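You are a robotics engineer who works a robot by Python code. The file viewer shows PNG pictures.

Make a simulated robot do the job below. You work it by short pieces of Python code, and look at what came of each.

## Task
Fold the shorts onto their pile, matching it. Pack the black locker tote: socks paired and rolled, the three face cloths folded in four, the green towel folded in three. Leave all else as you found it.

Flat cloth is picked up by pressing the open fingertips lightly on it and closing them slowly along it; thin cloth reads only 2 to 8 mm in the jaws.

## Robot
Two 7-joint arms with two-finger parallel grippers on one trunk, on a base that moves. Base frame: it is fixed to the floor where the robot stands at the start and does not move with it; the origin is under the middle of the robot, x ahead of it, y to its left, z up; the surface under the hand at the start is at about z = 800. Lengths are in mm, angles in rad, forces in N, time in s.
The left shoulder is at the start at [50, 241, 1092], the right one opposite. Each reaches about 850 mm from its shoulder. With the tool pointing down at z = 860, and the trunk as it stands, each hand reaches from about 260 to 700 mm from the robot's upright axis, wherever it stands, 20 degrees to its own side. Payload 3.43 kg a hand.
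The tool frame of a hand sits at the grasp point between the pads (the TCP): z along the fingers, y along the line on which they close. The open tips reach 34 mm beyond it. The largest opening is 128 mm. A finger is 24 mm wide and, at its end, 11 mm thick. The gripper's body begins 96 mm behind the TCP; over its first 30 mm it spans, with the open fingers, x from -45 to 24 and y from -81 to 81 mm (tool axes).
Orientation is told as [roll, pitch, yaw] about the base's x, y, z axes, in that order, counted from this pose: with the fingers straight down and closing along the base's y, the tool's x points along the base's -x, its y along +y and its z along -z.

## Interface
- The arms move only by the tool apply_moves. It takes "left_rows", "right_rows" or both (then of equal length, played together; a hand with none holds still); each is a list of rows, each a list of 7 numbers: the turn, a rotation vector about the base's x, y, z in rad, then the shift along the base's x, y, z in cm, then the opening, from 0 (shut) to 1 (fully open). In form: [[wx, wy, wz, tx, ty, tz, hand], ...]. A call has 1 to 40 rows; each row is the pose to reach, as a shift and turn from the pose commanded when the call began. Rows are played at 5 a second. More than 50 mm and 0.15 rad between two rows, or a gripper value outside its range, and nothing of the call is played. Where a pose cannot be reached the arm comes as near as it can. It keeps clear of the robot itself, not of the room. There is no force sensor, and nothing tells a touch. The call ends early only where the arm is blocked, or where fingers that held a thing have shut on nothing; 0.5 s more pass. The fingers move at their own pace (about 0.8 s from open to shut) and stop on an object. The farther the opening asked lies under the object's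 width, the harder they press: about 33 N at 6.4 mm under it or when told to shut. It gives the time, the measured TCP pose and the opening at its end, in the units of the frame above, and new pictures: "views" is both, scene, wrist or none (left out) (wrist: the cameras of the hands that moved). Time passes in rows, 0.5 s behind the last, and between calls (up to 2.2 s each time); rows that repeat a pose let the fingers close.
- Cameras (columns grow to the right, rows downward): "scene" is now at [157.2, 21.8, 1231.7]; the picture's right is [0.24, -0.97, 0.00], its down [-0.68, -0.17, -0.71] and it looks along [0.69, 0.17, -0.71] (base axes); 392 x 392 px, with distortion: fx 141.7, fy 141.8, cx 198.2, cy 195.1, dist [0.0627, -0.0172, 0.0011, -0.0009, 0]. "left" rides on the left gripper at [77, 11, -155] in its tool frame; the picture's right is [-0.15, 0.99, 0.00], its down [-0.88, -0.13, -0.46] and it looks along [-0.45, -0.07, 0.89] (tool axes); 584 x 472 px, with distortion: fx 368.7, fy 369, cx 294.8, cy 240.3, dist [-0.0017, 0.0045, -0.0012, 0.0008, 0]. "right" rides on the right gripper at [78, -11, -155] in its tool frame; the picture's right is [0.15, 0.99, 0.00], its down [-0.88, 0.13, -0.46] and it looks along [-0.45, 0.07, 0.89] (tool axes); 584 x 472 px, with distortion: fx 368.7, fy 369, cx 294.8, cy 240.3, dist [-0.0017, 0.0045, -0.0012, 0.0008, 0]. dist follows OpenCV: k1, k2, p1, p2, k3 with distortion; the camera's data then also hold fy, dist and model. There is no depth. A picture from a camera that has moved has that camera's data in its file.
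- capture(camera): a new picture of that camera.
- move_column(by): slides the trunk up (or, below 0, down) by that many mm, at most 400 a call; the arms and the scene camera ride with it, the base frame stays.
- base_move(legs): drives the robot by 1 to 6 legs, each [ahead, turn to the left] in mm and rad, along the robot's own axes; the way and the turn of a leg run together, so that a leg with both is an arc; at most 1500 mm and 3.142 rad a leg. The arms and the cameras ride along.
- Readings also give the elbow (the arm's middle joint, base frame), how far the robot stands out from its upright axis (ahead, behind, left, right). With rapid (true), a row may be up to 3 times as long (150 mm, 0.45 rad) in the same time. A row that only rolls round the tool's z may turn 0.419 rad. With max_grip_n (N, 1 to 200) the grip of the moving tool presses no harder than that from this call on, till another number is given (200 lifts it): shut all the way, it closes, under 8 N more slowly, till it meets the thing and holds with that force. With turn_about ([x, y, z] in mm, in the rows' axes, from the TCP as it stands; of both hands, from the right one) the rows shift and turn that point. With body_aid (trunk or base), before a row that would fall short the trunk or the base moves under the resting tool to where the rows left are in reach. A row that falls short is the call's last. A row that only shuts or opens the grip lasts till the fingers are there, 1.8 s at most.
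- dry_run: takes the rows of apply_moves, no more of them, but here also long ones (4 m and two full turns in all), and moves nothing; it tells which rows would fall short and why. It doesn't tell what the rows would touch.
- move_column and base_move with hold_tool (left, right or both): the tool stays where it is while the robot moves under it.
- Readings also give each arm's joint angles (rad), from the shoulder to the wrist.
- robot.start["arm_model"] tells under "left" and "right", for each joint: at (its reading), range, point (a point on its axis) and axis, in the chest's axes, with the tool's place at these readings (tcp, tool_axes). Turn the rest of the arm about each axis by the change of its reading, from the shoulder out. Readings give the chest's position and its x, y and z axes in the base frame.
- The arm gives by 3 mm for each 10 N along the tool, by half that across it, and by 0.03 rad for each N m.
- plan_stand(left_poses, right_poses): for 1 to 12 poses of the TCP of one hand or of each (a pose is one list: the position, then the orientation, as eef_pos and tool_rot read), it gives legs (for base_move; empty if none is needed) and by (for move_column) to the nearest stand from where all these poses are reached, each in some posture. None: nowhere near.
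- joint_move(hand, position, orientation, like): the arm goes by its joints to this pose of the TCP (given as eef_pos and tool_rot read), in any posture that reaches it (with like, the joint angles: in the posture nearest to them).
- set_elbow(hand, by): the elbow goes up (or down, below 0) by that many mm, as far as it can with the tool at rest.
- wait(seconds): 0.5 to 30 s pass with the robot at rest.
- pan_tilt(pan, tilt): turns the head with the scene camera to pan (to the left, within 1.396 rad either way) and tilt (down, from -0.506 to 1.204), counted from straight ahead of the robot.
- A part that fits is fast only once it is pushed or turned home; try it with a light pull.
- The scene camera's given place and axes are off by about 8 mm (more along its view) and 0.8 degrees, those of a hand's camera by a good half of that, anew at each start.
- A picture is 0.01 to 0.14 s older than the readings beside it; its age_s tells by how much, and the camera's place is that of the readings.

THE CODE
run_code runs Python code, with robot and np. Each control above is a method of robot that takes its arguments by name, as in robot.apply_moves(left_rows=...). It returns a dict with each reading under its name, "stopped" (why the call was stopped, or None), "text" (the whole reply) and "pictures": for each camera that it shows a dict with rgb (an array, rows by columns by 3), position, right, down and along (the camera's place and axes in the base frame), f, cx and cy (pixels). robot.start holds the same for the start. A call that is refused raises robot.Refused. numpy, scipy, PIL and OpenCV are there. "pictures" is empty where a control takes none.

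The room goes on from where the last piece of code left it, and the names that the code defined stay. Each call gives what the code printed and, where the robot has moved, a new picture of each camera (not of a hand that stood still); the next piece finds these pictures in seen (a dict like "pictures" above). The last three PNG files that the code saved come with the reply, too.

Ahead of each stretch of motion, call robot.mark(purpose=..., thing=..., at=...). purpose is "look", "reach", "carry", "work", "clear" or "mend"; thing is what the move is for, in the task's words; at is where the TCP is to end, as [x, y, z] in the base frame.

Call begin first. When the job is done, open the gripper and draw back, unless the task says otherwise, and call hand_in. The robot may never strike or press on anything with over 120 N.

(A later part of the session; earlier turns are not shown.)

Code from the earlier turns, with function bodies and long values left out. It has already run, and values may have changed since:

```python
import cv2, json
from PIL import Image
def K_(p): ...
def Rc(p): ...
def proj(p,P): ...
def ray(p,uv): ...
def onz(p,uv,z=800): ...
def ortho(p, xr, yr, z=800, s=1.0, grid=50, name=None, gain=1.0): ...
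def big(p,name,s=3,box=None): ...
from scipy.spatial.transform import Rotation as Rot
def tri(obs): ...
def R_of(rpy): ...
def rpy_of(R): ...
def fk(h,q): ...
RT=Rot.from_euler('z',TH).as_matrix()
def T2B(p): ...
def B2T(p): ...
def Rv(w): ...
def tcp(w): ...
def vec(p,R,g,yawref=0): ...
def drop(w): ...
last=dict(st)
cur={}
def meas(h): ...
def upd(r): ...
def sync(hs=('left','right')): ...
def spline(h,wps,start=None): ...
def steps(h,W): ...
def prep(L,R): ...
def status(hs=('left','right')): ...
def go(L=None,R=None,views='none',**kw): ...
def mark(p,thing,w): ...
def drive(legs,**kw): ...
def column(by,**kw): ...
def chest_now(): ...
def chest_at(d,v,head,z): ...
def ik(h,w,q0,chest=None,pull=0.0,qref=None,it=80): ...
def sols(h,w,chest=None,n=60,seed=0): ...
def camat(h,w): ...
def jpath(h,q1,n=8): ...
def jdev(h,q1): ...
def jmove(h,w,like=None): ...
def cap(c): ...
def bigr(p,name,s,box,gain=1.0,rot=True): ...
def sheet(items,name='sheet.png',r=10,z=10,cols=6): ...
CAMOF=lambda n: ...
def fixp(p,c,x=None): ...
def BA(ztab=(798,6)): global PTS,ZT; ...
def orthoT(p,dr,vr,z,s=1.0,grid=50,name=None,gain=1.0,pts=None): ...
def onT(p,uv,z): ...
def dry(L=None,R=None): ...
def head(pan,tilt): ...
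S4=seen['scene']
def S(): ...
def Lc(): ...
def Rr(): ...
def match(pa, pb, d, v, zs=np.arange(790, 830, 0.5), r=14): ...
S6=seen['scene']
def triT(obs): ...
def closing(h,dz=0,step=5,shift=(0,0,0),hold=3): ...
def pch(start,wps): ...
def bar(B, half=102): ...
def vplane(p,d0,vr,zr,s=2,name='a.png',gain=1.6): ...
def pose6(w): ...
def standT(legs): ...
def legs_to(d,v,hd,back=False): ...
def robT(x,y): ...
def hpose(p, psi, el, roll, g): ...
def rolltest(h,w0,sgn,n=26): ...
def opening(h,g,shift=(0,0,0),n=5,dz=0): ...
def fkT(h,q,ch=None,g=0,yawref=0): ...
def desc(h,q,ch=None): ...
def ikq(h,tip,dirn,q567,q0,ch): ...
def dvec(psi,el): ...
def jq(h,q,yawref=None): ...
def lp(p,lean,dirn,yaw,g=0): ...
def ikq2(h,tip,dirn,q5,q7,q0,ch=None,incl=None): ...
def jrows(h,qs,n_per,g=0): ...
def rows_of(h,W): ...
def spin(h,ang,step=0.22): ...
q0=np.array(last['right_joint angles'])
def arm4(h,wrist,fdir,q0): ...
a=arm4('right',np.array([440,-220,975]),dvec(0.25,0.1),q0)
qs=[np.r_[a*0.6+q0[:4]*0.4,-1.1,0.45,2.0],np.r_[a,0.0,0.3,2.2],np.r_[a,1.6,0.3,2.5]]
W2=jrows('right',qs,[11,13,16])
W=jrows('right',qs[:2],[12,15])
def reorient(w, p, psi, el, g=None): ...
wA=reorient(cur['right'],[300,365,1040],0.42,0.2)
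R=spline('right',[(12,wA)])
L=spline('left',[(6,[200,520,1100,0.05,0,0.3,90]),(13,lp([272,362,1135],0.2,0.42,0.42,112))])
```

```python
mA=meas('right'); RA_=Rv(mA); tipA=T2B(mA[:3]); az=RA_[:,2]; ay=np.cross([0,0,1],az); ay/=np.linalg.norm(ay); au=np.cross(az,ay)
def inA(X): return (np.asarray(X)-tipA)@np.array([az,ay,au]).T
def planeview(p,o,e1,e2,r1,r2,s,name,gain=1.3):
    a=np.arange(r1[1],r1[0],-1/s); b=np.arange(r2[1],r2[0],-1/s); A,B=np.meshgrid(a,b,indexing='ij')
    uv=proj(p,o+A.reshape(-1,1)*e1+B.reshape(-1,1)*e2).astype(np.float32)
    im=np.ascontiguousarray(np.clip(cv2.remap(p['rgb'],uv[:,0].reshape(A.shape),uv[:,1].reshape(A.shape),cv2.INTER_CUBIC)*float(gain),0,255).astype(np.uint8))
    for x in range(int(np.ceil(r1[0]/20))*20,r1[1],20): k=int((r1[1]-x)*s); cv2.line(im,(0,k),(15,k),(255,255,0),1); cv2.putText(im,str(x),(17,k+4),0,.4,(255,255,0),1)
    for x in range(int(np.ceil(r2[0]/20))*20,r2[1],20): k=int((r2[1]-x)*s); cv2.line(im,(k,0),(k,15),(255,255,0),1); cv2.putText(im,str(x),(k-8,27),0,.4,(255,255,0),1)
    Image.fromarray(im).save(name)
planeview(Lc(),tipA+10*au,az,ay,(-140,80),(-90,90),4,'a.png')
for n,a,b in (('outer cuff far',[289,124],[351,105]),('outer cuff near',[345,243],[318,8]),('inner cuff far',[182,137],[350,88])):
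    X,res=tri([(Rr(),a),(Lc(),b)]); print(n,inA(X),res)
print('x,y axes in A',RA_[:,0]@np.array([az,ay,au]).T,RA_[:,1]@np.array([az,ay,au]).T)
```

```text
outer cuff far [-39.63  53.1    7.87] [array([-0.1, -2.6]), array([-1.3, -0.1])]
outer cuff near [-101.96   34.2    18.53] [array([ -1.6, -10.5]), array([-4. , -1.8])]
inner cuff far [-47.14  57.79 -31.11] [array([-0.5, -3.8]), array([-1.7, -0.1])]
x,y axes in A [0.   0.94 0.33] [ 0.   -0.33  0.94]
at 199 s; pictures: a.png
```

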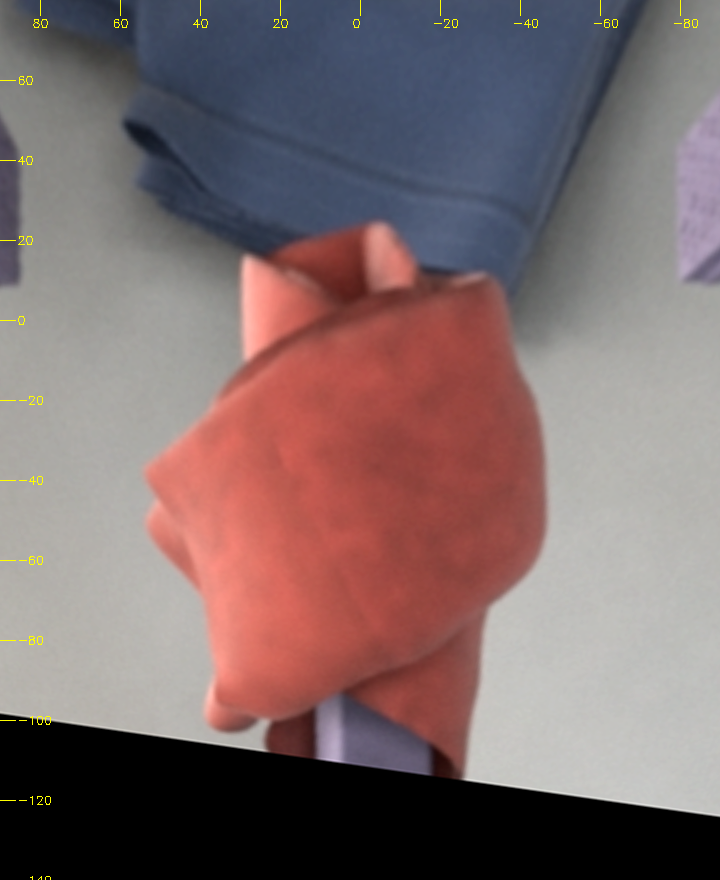

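```python
L=spline('left',[(4,lp([255,375,1180],0.18,0.42,0.38,100)),(12,np.array([*robT(400,290),1130,0.15,0,0.1,60]))])
if dry(L):
    mark('clear','the socks',L[-1]); r=go(L)
    lg=legs_to(-250,-505,0.0); print(lg)
    mark('carry','the socks',lp([665,-500,840],1.0,0.2,0))
    r=drive(lg)
```

```text
{'left': (57.1, 0.05)} 12 every row is in reach
at 199 s; pictures: scene
```

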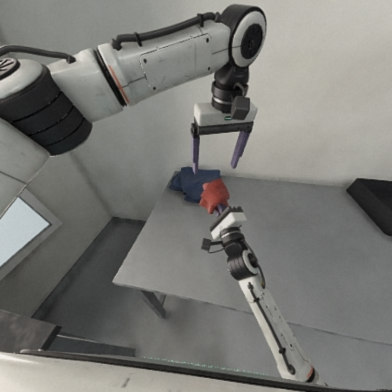

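```python
L=spline('left',[(4,lp([250,390,1165],0.18,0.42,0.38,100)),(14,np.array([*robT(400,290),1130,0.15,0,0.1,60]))])
if dry(L):
    mark('clear','the socks',L[-1]); r=go(L)
    lg=legs_to(-250,-505,0.0); print(lg)
    mark('carry','the socks',lp([665,-500,840],1.0,0.2,0))
    r=drive(lg)
```

```text
{'left': (42.2, 0.039)} 14 every row is in reach
left meas [ 105.9   649.81 1130.49    0.15   -0.      0.1    60.1 ] err [0.13 0.11 0.49] q [1.993, 1.119, -1.436, 2.0, 1.854, -1.848, 0.944]
t 201.9 base [-267.7   326.16 1214.5 ] head 0.086
[[0, -1.6354994612315892], [831.3477724688976, 0], [0, 1.549499461231589]]
left meas [ 152.   -212.68 1130.67    0.15   -0.01    0.04   60.1 ] err [0. 0. 0.] q [1.99, 1.115, -1.435, 1.995, 1.854, -1.852, 0.946]
right meas [ 328.21 -509.22 1040.13    1.66    0.62   -7.84    4.7 ] err [0. 0. 0.] q [0.028, 0.073, -0.548, 1.925, -0.997, -0.269, 2.923]
t 224.7 base [-241.26 -512.76 1214.5 ] head 0.025
at 225 s; pictures: scene, right, left
```

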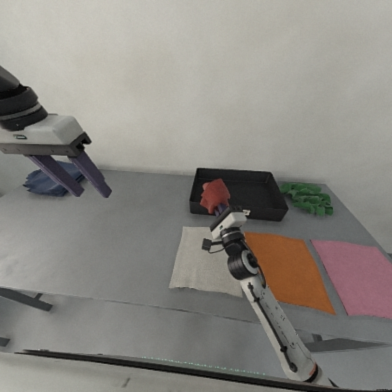

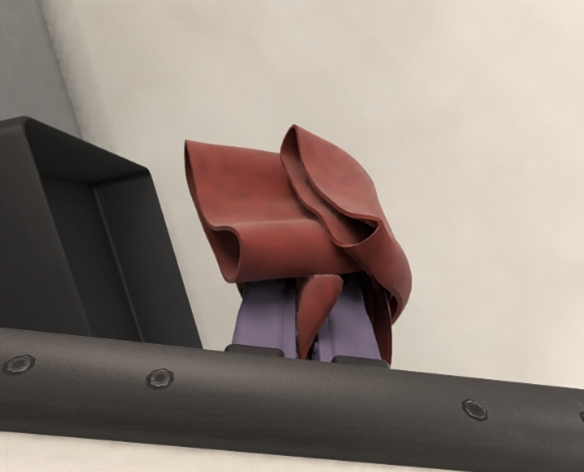

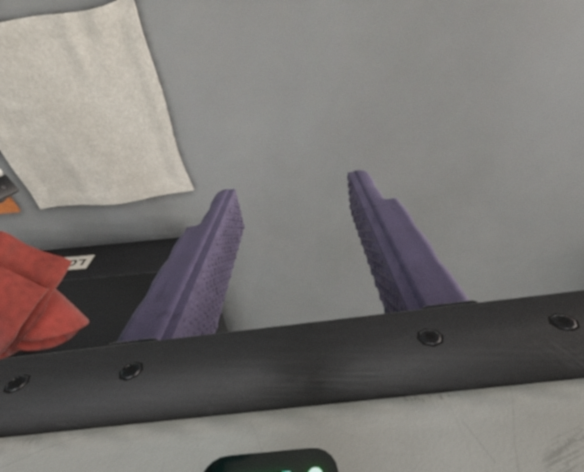

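```python
S9=seen['scene']; R9=seen['right']; F9=S(); FR9=Rr(); F4=fixp(S4,'scene'); F6=fixp(S6,'scene')
def enh(p,name,s,box,gam=0.55):
    a=(255*(p['rgb']/255.)**gam).astype(np.uint8); im=Image.fromarray(a).crop(box); im.resize((int(im.width*s),int(im.height*s)),Image.BICUBIC).save(name)
enh(S9,'a.png',7,(180,155,345,235)); enh(S6,'b.png',8,(240,135,380,205)); enh(R9,'c.png',4,(0,100,220,360))
```

```text
at 225 s; pictures: a.png, b.png, c.png
```

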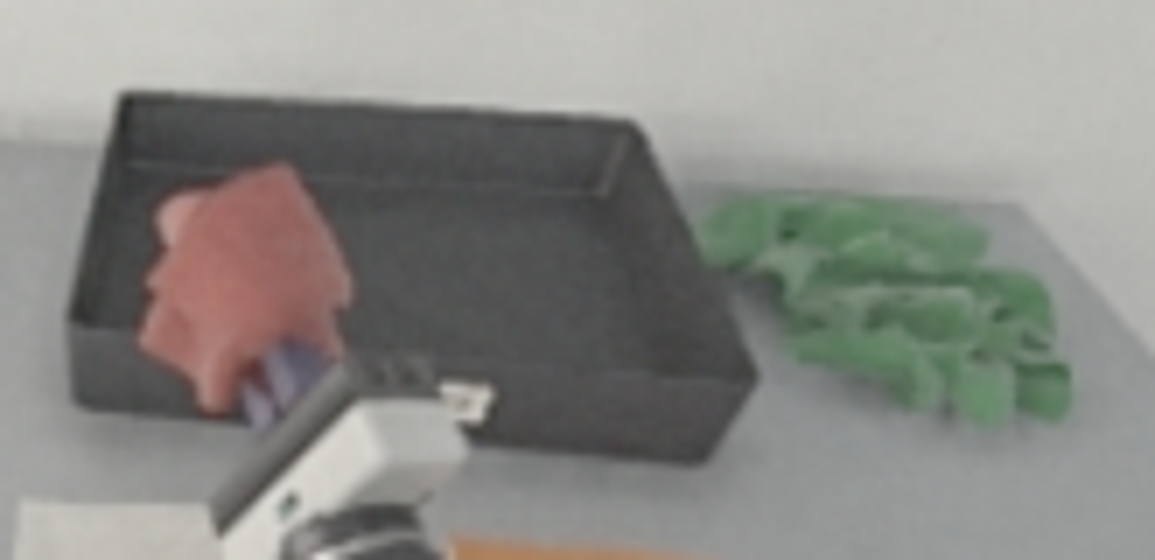

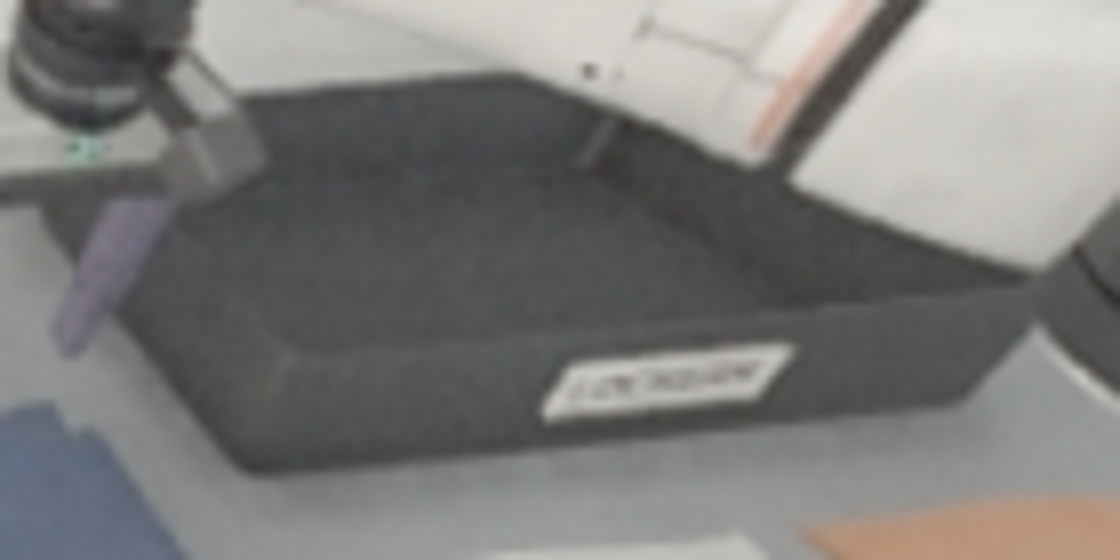

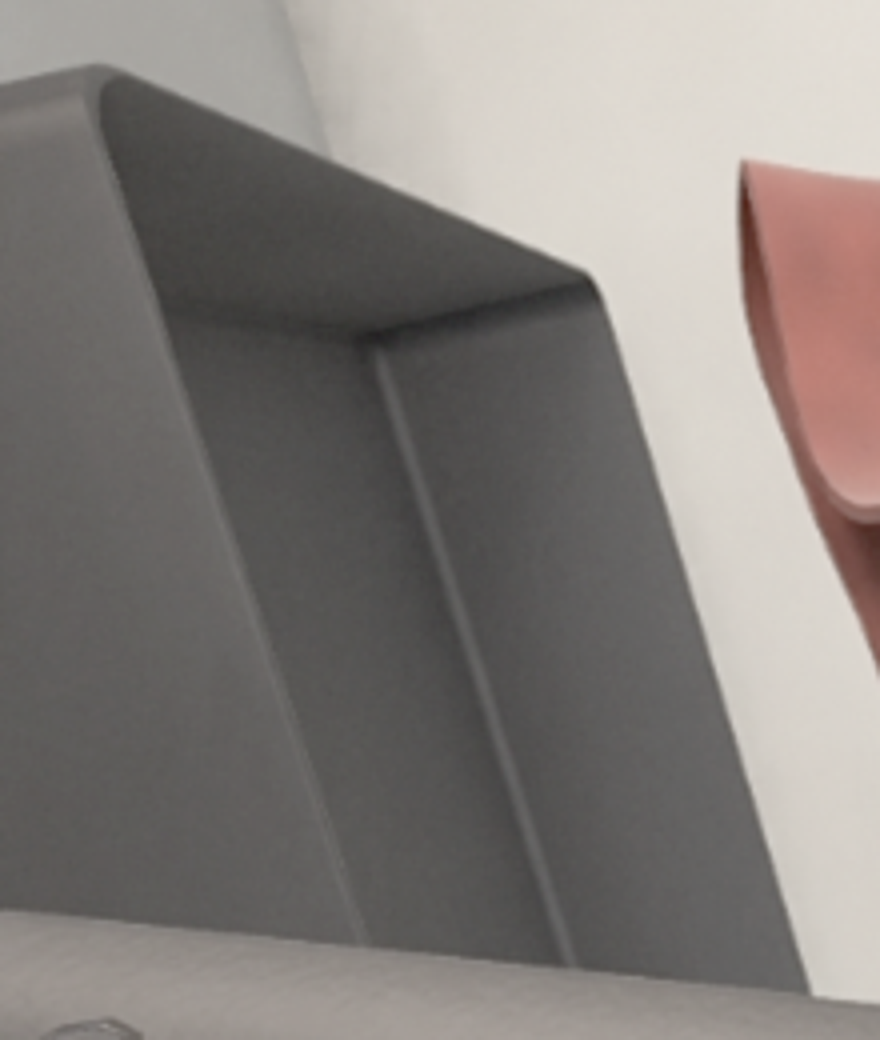

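```python
p9=lambda X,Y:[180+X/7-.5,155+Y/7-.5]; p4=lambda X,Y:[215+X/7-.5,110+Y/7-.5]; pr=lambda X,Y:[X/4-.5,100+Y/4-.5]
print('near left rim',triT([(F9,p9(68,322)),(FR9,pr(95,72)),(F4,p4(228,300))]))
print('far left rim',triT([(F9,p9(120,93)),(FR9,pr(595,278)),(F4,p4(103,165))]))
print('far left floor',triT([(F9,p9(122,165)),(FR9,pr(370,342))]))
print('far right rim',triT([(F9,p9(638,121)),(F4,p4(502,130))]))
print('near right rim',triT([(F9,p9(757,377)),(F4,p4(738,245))]))
print('bottom',onT(F9,[p9(78,408),p9(705,465),p9(605,195)],798))
orthoT(F9,(-30,780),(-1280,-330),800,1.25,name='a.png',gain=1.3)
```

```text
near left rim (array([ 399.8 , -404.05,  883.8 ]), [array([ 0.1, -0.5]), array([-8.5, -1.4]), array([ 0.2, -0.4])])
far left rim (array([ 699.38, -404.2 ,  887.2 ]), [array([ 0.2, -0.5]), array([-2.9, -1.5]), array([ 0.3, -0.1])])
far left floor (array([ 688.99, -408.91,  811.2 ]), [array([ 0.5, -0.1]), array([-1.1, -2.3])])
far right rim (array([ 717.13, -863.12,  879.  ]), [array([-0.2, -0.5]), array([0.2, 0.4])])
near right rim (array([ 398.96, -857.03,  885.2 ]), [array([-0.1, -0.1]), array([0.1, 0.1])])
bottom [[ 391.66 -409.1   798.  ]
 [ 394.02 -856.09  798.  ]
 [ 709.79 -860.28  798.  ]]
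at 225 s; pictures: a.png
```

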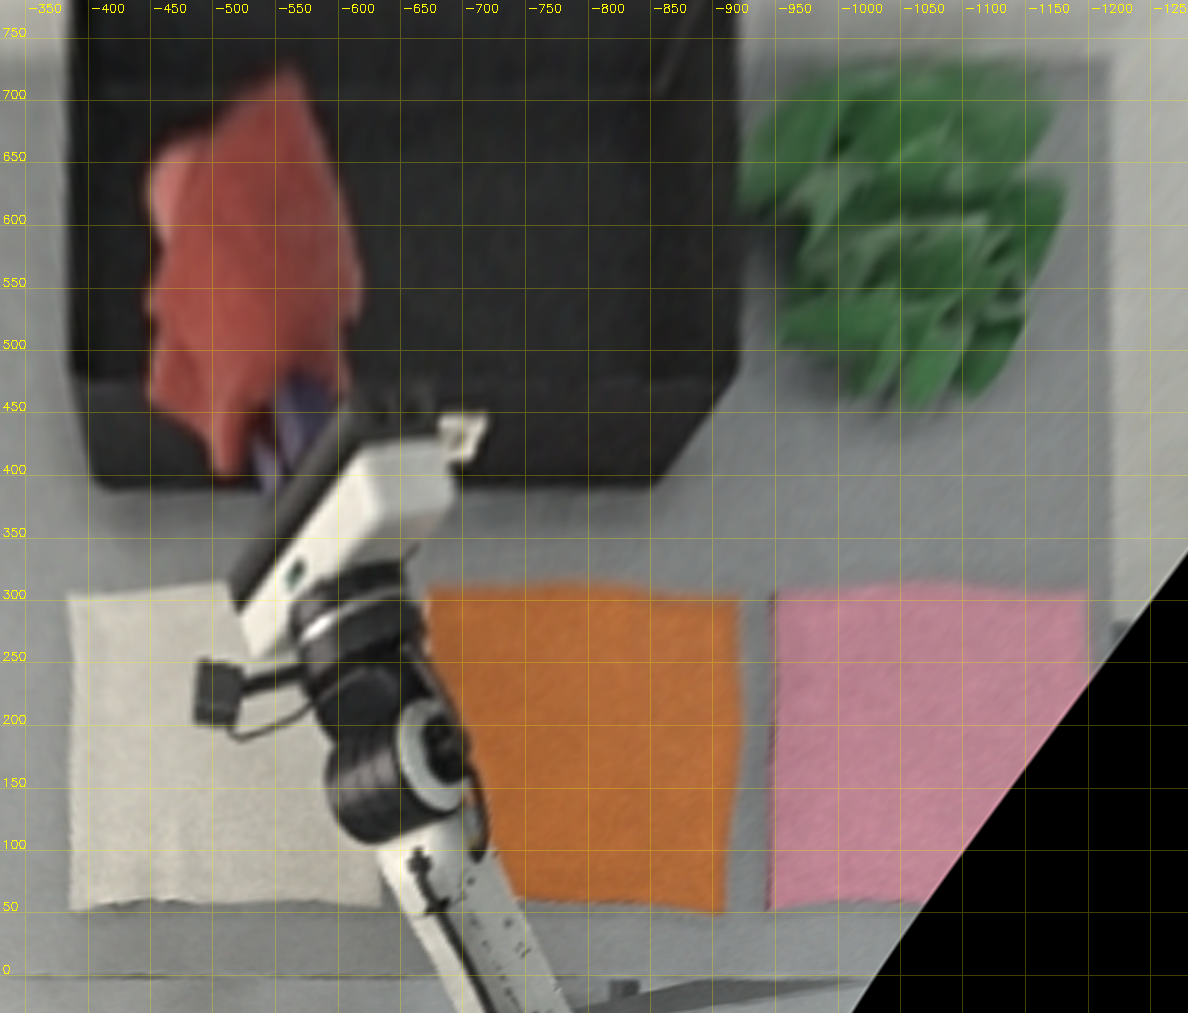

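```python
mark('carry','the socks',lp([668,-460,828],0.95,0.15,0))
r=drive([[90,0.28]])
def axial(p,psi,el,roll,g,yawref):
    # fingers along psi, el; roll 0: camera to the left, closing line upright
    z=dvec(psi,el); x=np.cross([0,0,1],z); x/=np.linalg.norm(x); y=np.cross(z,x)
    R=RT@np.c_[x,y,z]@Rot.from_euler('z',roll).as_matrix()
    return vec(T2B(p)-34*R[:,2],R,g,yawref)
y0=cur['right'][5]
w1=axial([640,-492,935],0.17,-0.5,0.1,0,y0); w2=axial([664,-480,850],0.15,-0.6,0.05,0,w1[5]); w3=axial([668,-458,826],0.15,-0.62,0.05,0,w1[5])
R=spline('right',[(14,w1),(19,w2),(23,w3)])
print(cur['right'],w1,w3)
if dry(None,R): r=go(None,R[:14]); Rrest=R[14:]
```

```text
left meas [ 142.75 -101.16 1130.77    0.14    0.03    0.32   60.1 ] err [0. 0. 0.] q [1.99, 1.115, -1.435, 1.993, 1.852, -1.854, 0.944]
right meas [ 393.78 -338.36 1040.37    1.43    1.06   -7.55    4.7 ] err [0. 0. 0.] q [0.028, 0.075, -0.548, 1.925, -0.993, -0.269, 2.92]
t 226.5 base [-152.79 -498.32 1214.5 ] head 0.304
[ 393.78 -338.36 1040.37    1.43    1.06   -7.55    0.  ] [ 640.   -492.    935.      1.06    0.18   -7.78    0.  ] [ 668.   -458.    826.      0.94    0.14   -7.75    0.  ]
{'right': (29.3, 0.086)} 23 every row is in reach
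right meas [ 639.65 -492.01  935.32    1.05    0.18   -7.79    4.7 ] err [-0.35 -0.01  0.32] q [0.682, 0.257, -0.489, 1.368, -0.082, -0.976, 2.332]
t 230.1 base [-152.58 -498.24 1214.2 ] head 0.304
at 230 s; pictures: scene, right, left
```

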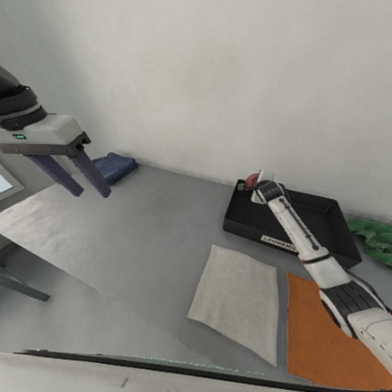

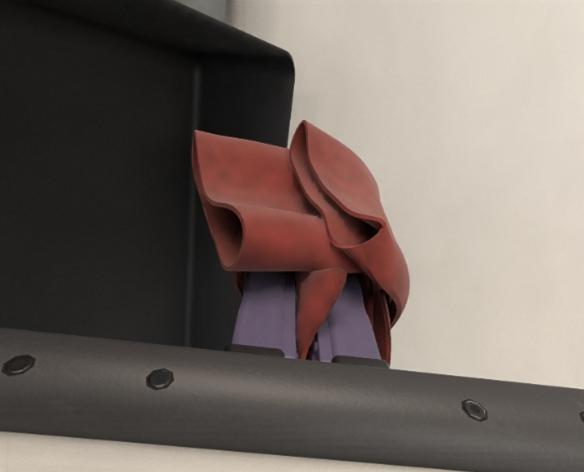

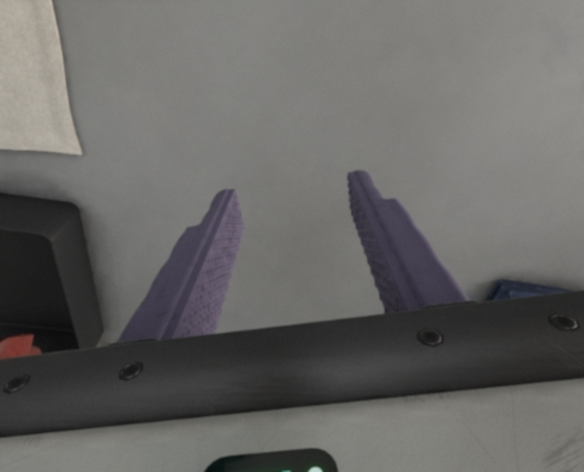

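```python
R=spline('right',[(6,w2),(10,w3)]); w=w3.copy(); w[6]=15; w[2]+=3
R=np.vstack([R,[w,w]])
if dry(None,R):
    r=go(None,R); print(last['right_elbow'])
```

```text
{'right': (19.8, 0.025)} 12 every row is in reach
right meas [ 667.42 -458.41  829.22    0.94    0.14   -7.75   15.2 ] err [-0.58 -0.41  0.22] q [0.826, 0.084, -0.536, 0.794, -0.148, -0.716, 2.367]
t 233.1 base [-152.58 -498.24 1214.  ] head 0.304
[703.0, -639.0, 1017.0]
at 233 s; pictures: scene, right
```

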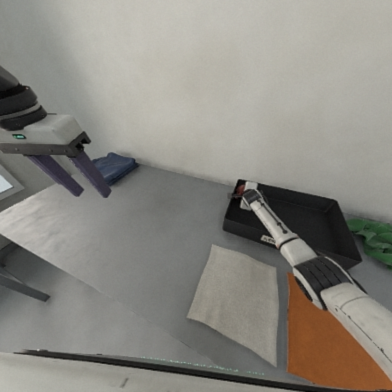

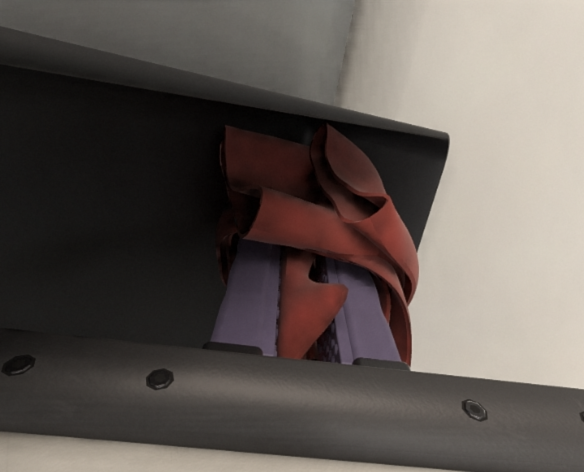

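```python
ax=dvec(0.15,-0.62); w=cur['right'].copy(); w[:3]-=55*ax; w[2]-=12; w[6]=12
R=spline('right',[(7,w)])
if dry(None,R):
    mark('clear','the socks',w); r=go(None,R)
```

```text
{'right': (10.4, 0.0)} 7 every row is in reach
right meas [ 623.17 -465.23  849.12    0.94    0.14   -7.75   12.1 ] err [-0.57 -0.54  0.17] q [0.672, 0.162, -0.541, 1.168, -0.14, -0.92, 2.361]
t 235.0 base [-152.48 -498.25 1214.6 ] head 0.304
at 235 s; pictures: scene, right
```

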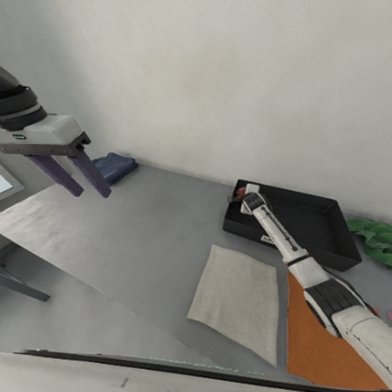

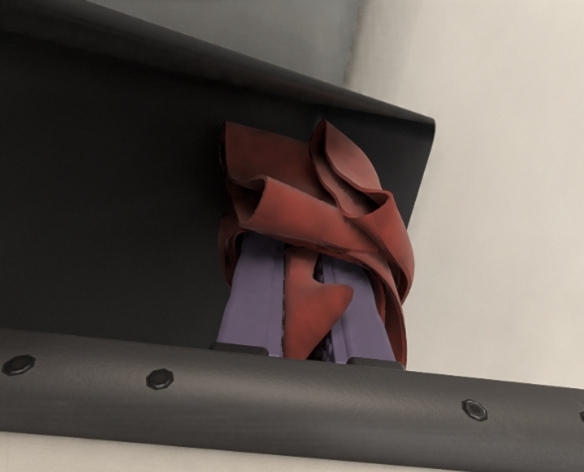

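```python
w1=axial([650,-462,832],0.15,-0.95,0.05,12,cur['right'][5]); ax=dvec(0.15,-0.95)
R=spline('right',[(7,w1)]); W=[]
for i,g in enumerate((19,19,12,12,19,19,12,12)):
    w=w1.copy(); w[:3]-=4.5*(i+1)*ax; w[6]=g; W.append(w)
R=np.vstack([R,W])
if dry(None,R):
    mark('mend','the socks',R[-1]); r=go(None,R)
```

```text
{'right': (7.6, 0.07)} 15 every row is in reach
right meas [ 628.52 -465.91  861.46    0.61    0.09   -7.76   12.4 ] err [-0.77 -0.78  0.18] q [0.946, 0.084, -0.464, 0.878, 0.147, -1.183, 2.11]
t 238.9 base [-152.57 -498.14 1214.5 ] head 0.304
at 239 s; pictures: scene, right
```

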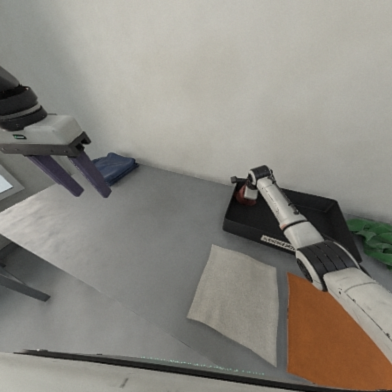

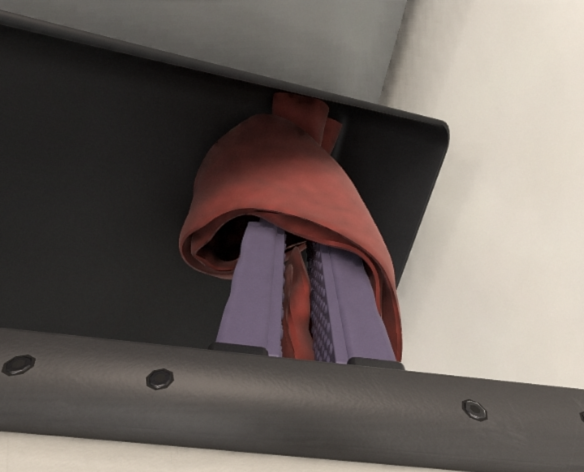

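```python
w=cur['right'].copy(); w[6]=0
y0=w[5]
w1=axial([600,-470,930],0.25,-0.45,0.05,0,y0); w2=axial([520,-440,1050],0.5,0.05,0.05,0,w1[5]); w3=axial([330,-260,1060],0.95,0.2,0.05,0,w2[5])
R=np.vstack([[w,w],spline('right',[(6,w1),(14,w2),(26,w3)],w)])
L=spline('left',[(14,cur['left']),(28,np.array([*robT(420,380),1130,0.15,0,0.4,60]))])
if dry(None,R):
    mark('mend','the socks',R[-1]); r=go(None,R); big(cap('scene'),'a.png',6,(130,140,290,300))
```

```text
{'right': (28.2, 0.113)} 28 every row is in reach
right meas [ 329.02 -259.32 1060.62    1.03    1.44   -6.95    5.  ] err [-0.98  0.68  0.62] q [0.185, 0.175, -0.738, 1.937, -0.513, -0.243, 2.356]
t 249.9 base [-152.57 -498.14 1215.3 ] head 0.304
at 250 s; pictures: scene, right, a.png
```

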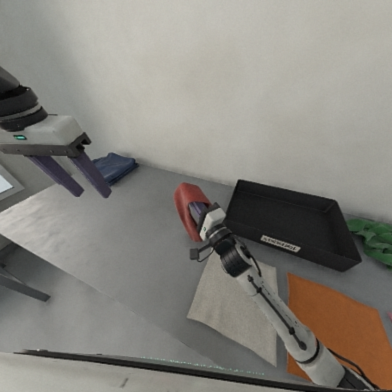

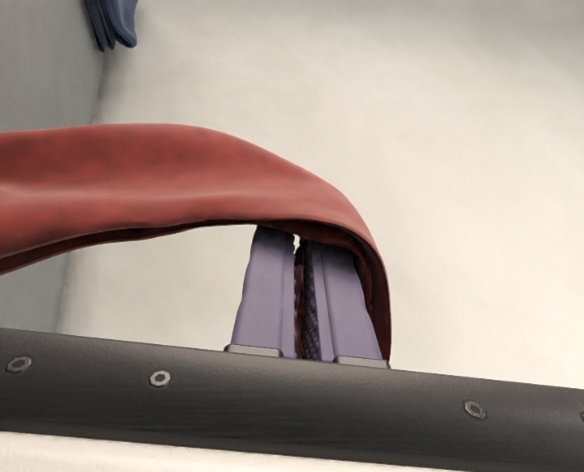

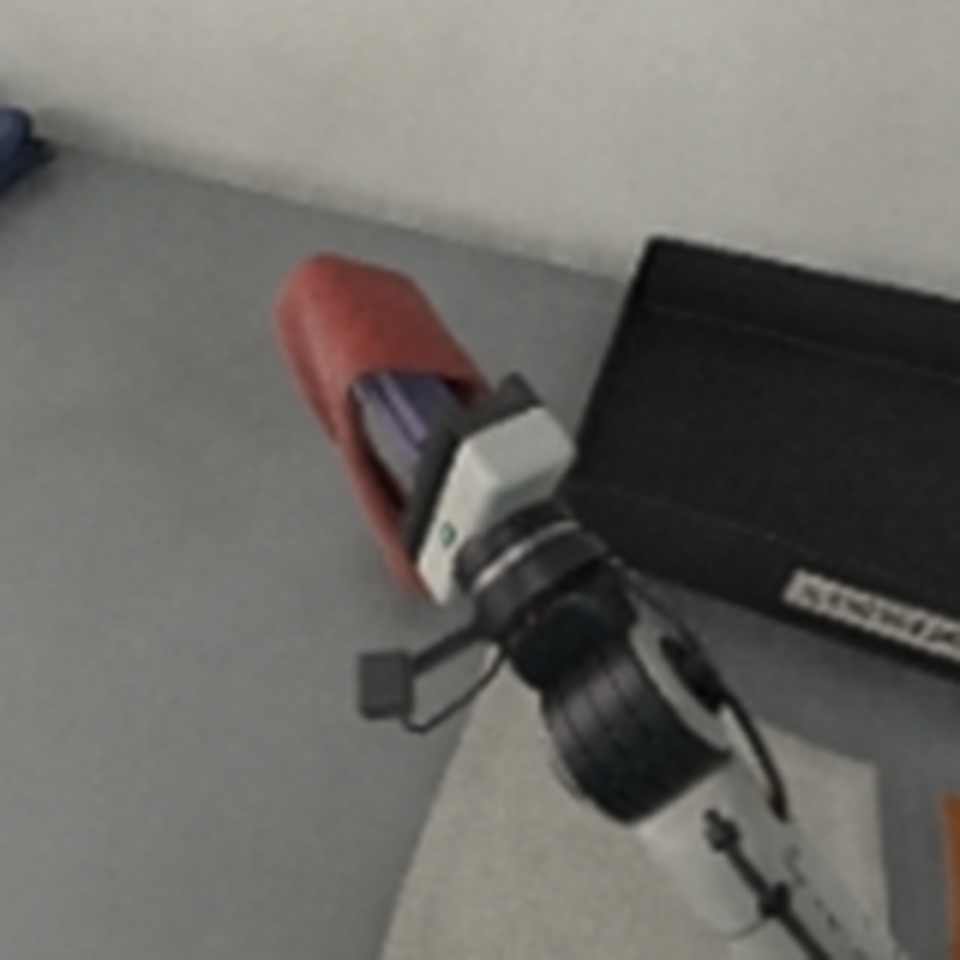

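```python
La=cap('left'); Image.fromarray(La['rgb']).save('a.png')
print(onT(S(),[[197,239]],830),onT(S(),[[197,239]],805))
```

```text
[[ 283.49 -322.31  830.  ]] [[ 297.02 -316.4   805.  ]]
at 253 s; pictures: a.png
```

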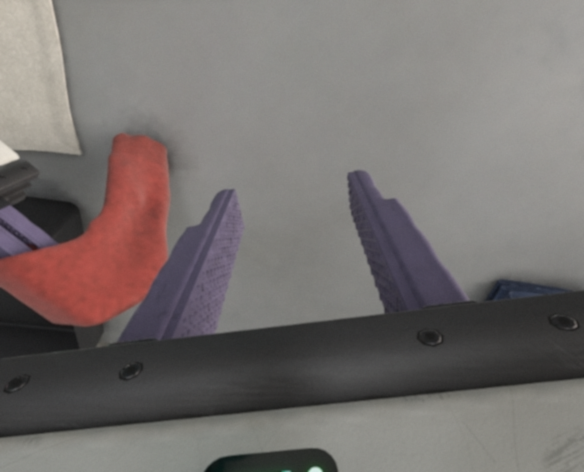

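```python
wA=axial([290,-245,1130],1.45,0.05,-1.1,0,cur['right'][5])
R=spline('right',[(16,wA)])
# left: level, pointing to -v; roll -pi/2.. camera up
for psi in (-1.2,-1.4):
  for roll in (np.pi/2,-np.pi/2):
    wB=axial([262,-325,915],psi,-0.12,roll,60,0)
    print(psi,roll,'cam dir',(RT.T@Rv(wB)[:,0]).round(2))
    for m,q,el in sols('left',wB,n=40)[:4]: print('  ',round(m,2),q,el.round(0))
dry(None,R)
for m,q,el in sols('right',wA,n=40)[:5]: print('  ',round(m,2),q,el.round(0))
```

```text
-1.2 1.5707963267948966 cam dir [ 0.04 -0.11  0.99]
   0.99 [ 0.47  0.76 -0.81  1.52 -0.74  0.97 -1.69] [ 168.  443. -205.]
   0.84 [ 0.99  0.89 -1.62  1.52 -0.04  0.82 -2.16] [ 225.  469. -117.]
   0.83 [ 0.28  0.54 -0.42  1.52 -1.1   1.18 -1.51] [ 142.  394. -254.]
   0.71 [ 0.23  0.43 -0.26  1.52 -1.25  1.3  -1.46] [ 134.  364. -273.]
-1.2 -1.5707963267948966 cam dir [-0.04  0.11 -0.99]
   0.97 [ 0.38  0.68 -0.65  1.52 -0.89  1.04  1.53] [ 157.  427. -225.]
   0.97 [ 0.98  0.89 -1.6   1.52 -0.06  0.82  0.99] [ 224.  470. -119.]
   0.81 [ 0.28  0.55 -0.43  1.52  2.05 -1.17 -1.51] [ 142.  396. -253.]
   0.74 [ 0.24  0.46 -0.3   1.52  1.93 -1.27 -1.47] [ 136.  372. -268.]
-1.4 1.5707963267948966 cam dir [ 0.02 -0.12  0.99]
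   0.89 [ 1.08  0.75 -1.68  1.28 -0.11  1.1  -2.09] [ 260.  439. -115.]
   0.76 [ 0.64  0.66 -0.91  1.28 -0.72  1.24 -1.74] [ 213.  418. -197.]
   0.57 [ 0.46  0.48 -0.48  1.28 -1.08  1.43 -1.59] [ 191.  375. -242.]
   0.43 [ 0.41  0.33 -0.25  1.28 -1.29  1.58 -1.53] [ 184.  338. -263.]
-1.4 -1.5707963267948966 cam dir [-0.02  0.12 -0.99]
   0.79 [ 1.14  0.75 -1.77  1.28 -0.03  1.1   1.  ] [ 267.  438. -105.]
   0.69 [ 0.55  0.59 -0.72  1.28 -0.88  1.32  1.48] [ 202.  402. -217.]
   0.56 [ 0.46  0.46 -0.46  1.28  2.04 -1.45 -1.58] [ 190.  372. -244.]
   0.54 [ 0.45  0.44 -0.42  1.28  2.01 -1.47 -1.57] [ 189.  366. -248.]
{'right': (7.5, 0.114)} 16 every row is in reach
   0.53 [ 1.09  0.66 -1.35  1.99 -0.17 -0.12  1.83] [ 279. -417. -114.]
   0.3 [ 1.17  0.68 -1.44  1.99  2.56  0.15 -0.85] [ 285. -420.  -96.]
   0.26 [ 1.32  0.68 -1.61  1.99 -0.96 -0.23  2.74] [ 295. -421.  -64.]
   0.25 [ 0.3  -0.15 -0.25  1.99  1.05 -1.07 -0.26] [ 158. -190. -287.]
   0.24 [ 0.76  0.54 -0.95  1.99 -2.07  0.3  -2.76] [ 247. -386. -191.]
at 253 s; pictures: scene
```

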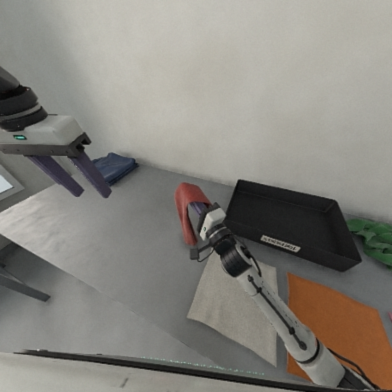

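```python
wB=axial([232,-195,910],-1.3,-0.12,np.pi/2,90,cur['left'][5]); print(wB,cur['left'])
mid=(wB+cur['left'])/2; mid[:3]=[150,-95,1020]
L=spline('left',[(12,mid),(24,wB)])
R=spline('right',[(16,wA)])
if dry(L,R):
    mark('mend','the socks',L[-1]); r=go(L,R); big(cap('scene'),'a.png',6,(110,140,270,300))
```

```text
[ 232.   -195.    910.      0.39   -1.4     1.84   90.  ] [ 142.75 -101.16 1130.77    0.14    0.03    0.32   60.  ]
{'left': (20.6, 0.12), 'right': (7.5, 0.114)} 24 every row is in reach
left meas [ 230.73 -195.11  909.77    0.38   -1.4     1.84   89.9 ] err [-1.27 -0.11 -0.23] q [0.829, 0.925, -1.283, 1.129, 2.84, -1.367, 1.114]
right meas [ 288.79 -245.32 1130.36    0.2     1.61   -5.31    5.  ] err [-1.21 -0.32  0.36] q [1.096, 0.667, -1.353, 1.991, -0.225, -0.127, 1.892]
t 258.8 base [-152.58 -498.24 1215.5 ] head 0.304
at 259 s; pictures: scene, right, left, a.png
```

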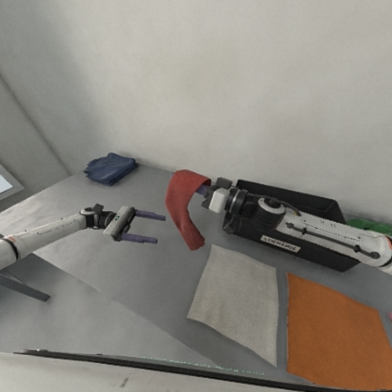

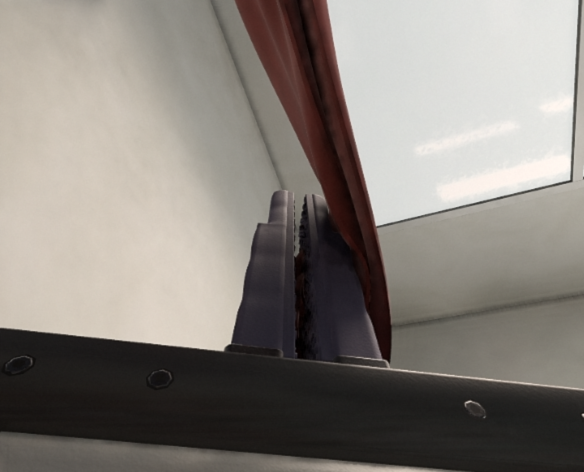

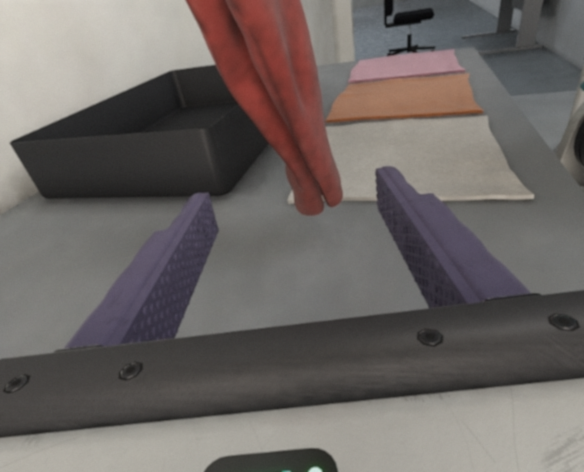

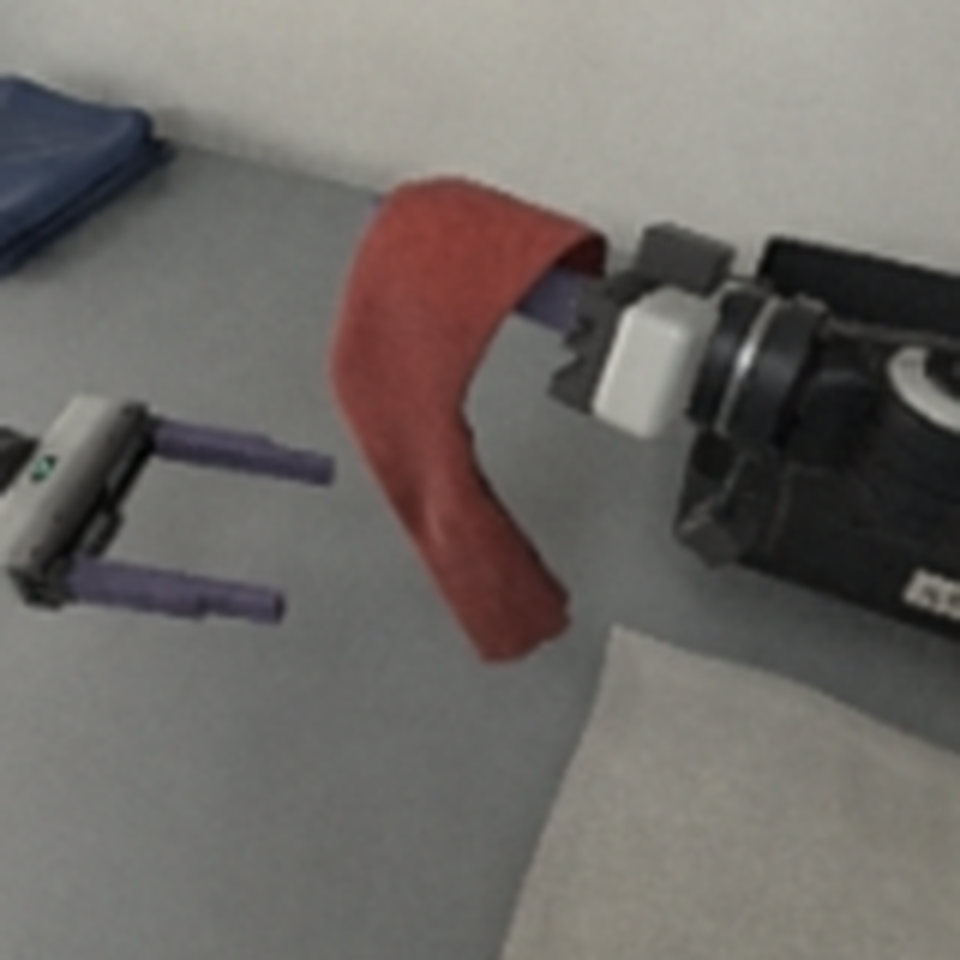

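```python
for b in ([310,214],[333,205]): print(triT([(S(),[191.2,249.5]),(Lc(),b)]))
for z in (850,870,890): print(z,onT(S(),[[191.2,249.5],[204,242],[180,227],[194,222],[165,202],[187,208]],z).round(0).tolist())
d=ray(S(),[204,242])[0]; o=S()['position']
for dd in (235,250,265): t=(dd-B2T(o)[0])/(d@RT)[0]; print(B2T(o+t*d))
```

```text
(array([ 248.44, -315.85,  822.9 ]), [array([ 1. , -2.9]), array([11.2,  4.1])])
(array([ 234.2 , -319.66,  833.8 ]), [array([ 0.3, -0.7]), array([2.8, 1.1])])
850 [[224.0, -324.0, 850.0], [272.0, -358.0, 850.0], [297.0, -236.0, 850.0], [345.0, -281.0, 850.0], [404.0, -91.0, 850.0], [410.0, -215.0, 850.0]]
870 [[215.0, -329.0, 870.0], [261.0, -361.0, 870.0], [286.0, -244.0, 870.0], [332.0, -288.0, 870.0], [388.0, -105.0, 870.0], [394.0, -224.0, 870.0]]
890 [[206.0, -333.0, 890.0], [250.0, -365.0, 890.0], [274.0, -252.0, 890.0], [318.0, -294.0, 890.0], [372.0, -119.0, 890.0], [378.0, -233.0, 890.0]]
[ 235.   -369.91  917.84]
[ 250.   -364.98  890.01]
[ 265.   -360.05  862.19]
at 259 s; pictures: none, as the robot has not moved
```

```python
sync()
y0=cur['left'][5]
wg=axial([257,-358,903],-1.32,-0.1,np.pi/2,70,y0)
G=spline('left',[(9,wg)]); C=[]
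for g in (55,40,26,12,0,0):
    w=wg.copy(); w[6]=g; w[2]+=0.5*len(C); C.append(w)
G=np.vstack([G,C])
axA=dvec(1.45,0.05); rt=np.array([np.sin(1.45),-np.cos(1.45),0]); tA=cur['right'][:3]
def orb(phi,rho,s,psi,roll,g,y):
    p=tA+s*axA+rho*(np.sin(phi)*rt+np.array([0,0,-np.cos(phi)]))
    return axial(p+40*dvec(psi,0),psi,-0.1,np.pi/2+roll,g,y)
ph=np.radians([-11,20,90,180,245])
P=pch([ph[0],231,-72,-1.32,0],[(5,[ph[1],212,-62,-1.25,0.35]),(15,[ph[2],165,-52,-1.08,1.35]),(27,[ph[3],128,-50,-1.25,2.7]),(38,[ph[4],100,-50,-1.45,3.65])])
Wo=[]; y=G[-1][5]
for p in P: w=orb(*p,0,y); y=w[5]; Wo.append(w)
Wo=np.array(Wo); print(G[-1],Wo[[0,4,14,26,37]])
print(robot.dry_run(left_rows=rows_of('left',np.vstack([G[[4,8]],Wo])))['text'])
if dry(G): r=go(G)
```

```text
[ 257.   -358.    905.5     0.37   -1.42    1.82    0.  ] [[ 255.37 -350.35  899.83    0.37   -1.42    1.8     0.  ]
 [ 365.92 -353.49  928.05    0.46   -1.4     1.54    0.  ]
 [ 465.18 -352.04 1127.76    0.69   -1.3     0.71    0.  ]
 [ 295.38 -332.85 1255.86    0.46   -1.4    -0.81    0.  ]
 [ 197.62 -323.68 1170.13    0.18   -1.46   -1.96    0.  ]]
every row is in reach
{'left': (27.4, 0.004)} 15 every row is in reach
left meas [ 257.39 -357.96  905.41    0.37   -1.42    1.83    4.3 ] err [ 0.39  0.04 -0.09] q [0.578, 0.688, -0.967, 1.421, 2.468, -1.033, 1.37]
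t 267.5 base [-152.57 -498.14 1215.  ] head 0.304
at 268 s; pictures: scene, left
```

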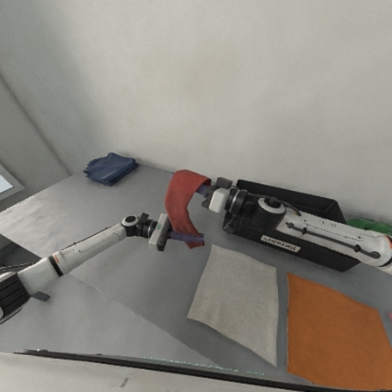

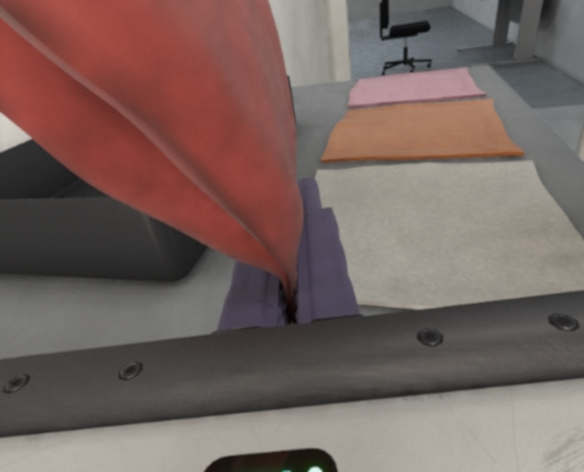

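```python
if dry(Wo):
    mark('work','the socks',Wo[-1]); r=go(Wo); big(cap('scene'),'a.png',6,(110,110,270,270)); Image.fromarray(cap('right')['rgb']).save('b.png')
```

```text
{'left': (32.0, 0.121)} 38 every row is in reach
left meas [ 198.01 -323.59 1169.89    0.17   -1.46   -1.96    4.3 ] err [ 0.38  0.1  -0.23] q [0.621, 0.635, -0.239, 1.862, 2.199, -1.417, -1.372]
t 275.5 base [-152.57 -498.14 1214.6 ] head 0.304
at 276 s; pictures: scene, left, a.png, b.png
```

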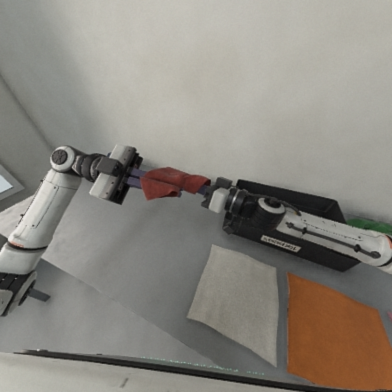

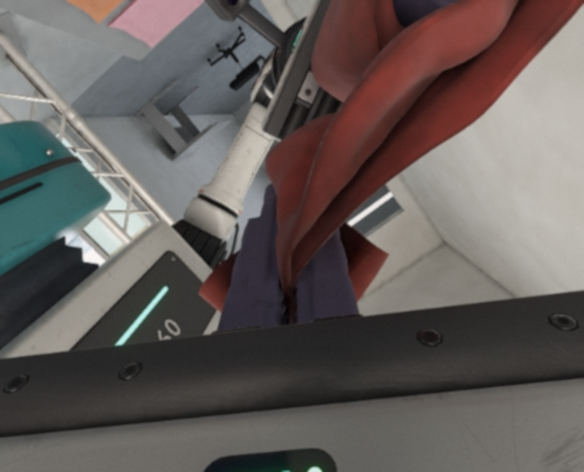

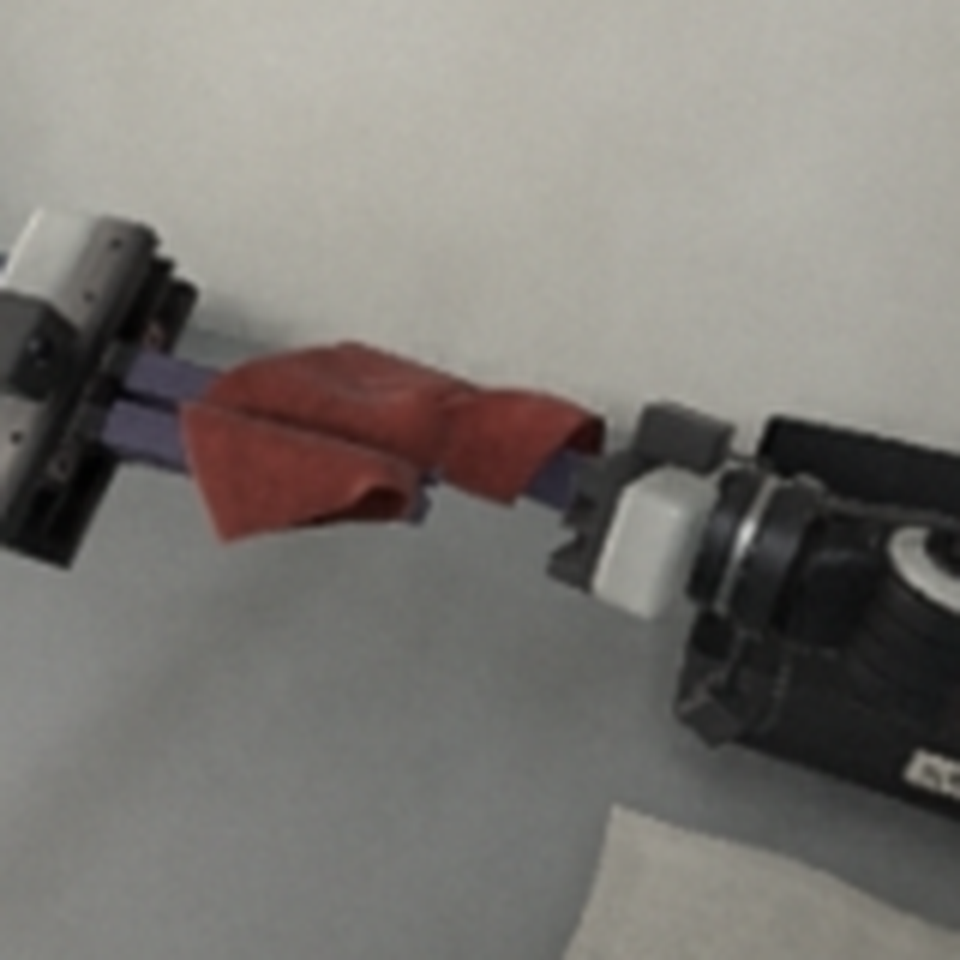

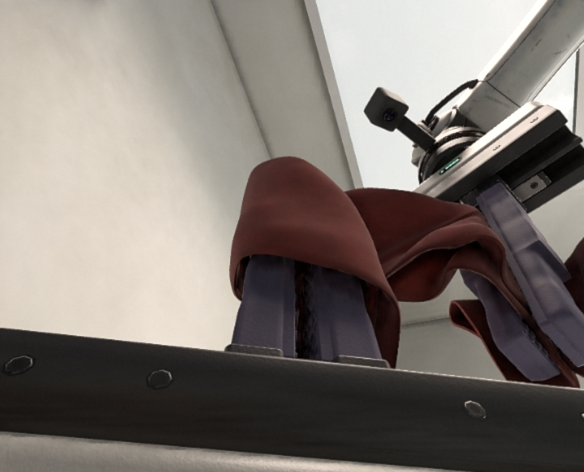

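```python
P=pch([ph[4],100,-50,-1.45,3.65,0],[(7,[np.radians(290),98,-68,-1.45,4.2,0])])
P2=pch([*P[-1][:5],30],[(3,[np.radians(293),110,-66,-1.45,4.2,55]),(10,[np.radians(305),195,-20,-1.4,4.0,60])])
W=[]; y=cur['left'][5]
for p in np.vstack([P,P2]): w=orb(*p,y); y=w[5]; W.append(w)
W=np.array(W)
if dry(W):
    r=go(W); big(cap('scene'),'a.png',6,(110,110,270,270)); Image.fromarray(cap('right')['rgb']).save('b.png')
```

```text
{'left': (19.8, 0.117)} 17 every row is in reach
left meas [ 135.22 -285.24 1017.65    0.25   -1.45   -2.26   59.5 ] err [0.61 0.08 0.13] q [0.068, 0.654, -0.01, 1.88, 2.142, -1.534, -2.119]
t 279.9 base [-152.58 -498.24 1214.4 ] head 0.304
at 281 s; pictures: scene, left, a.png, b.png
```

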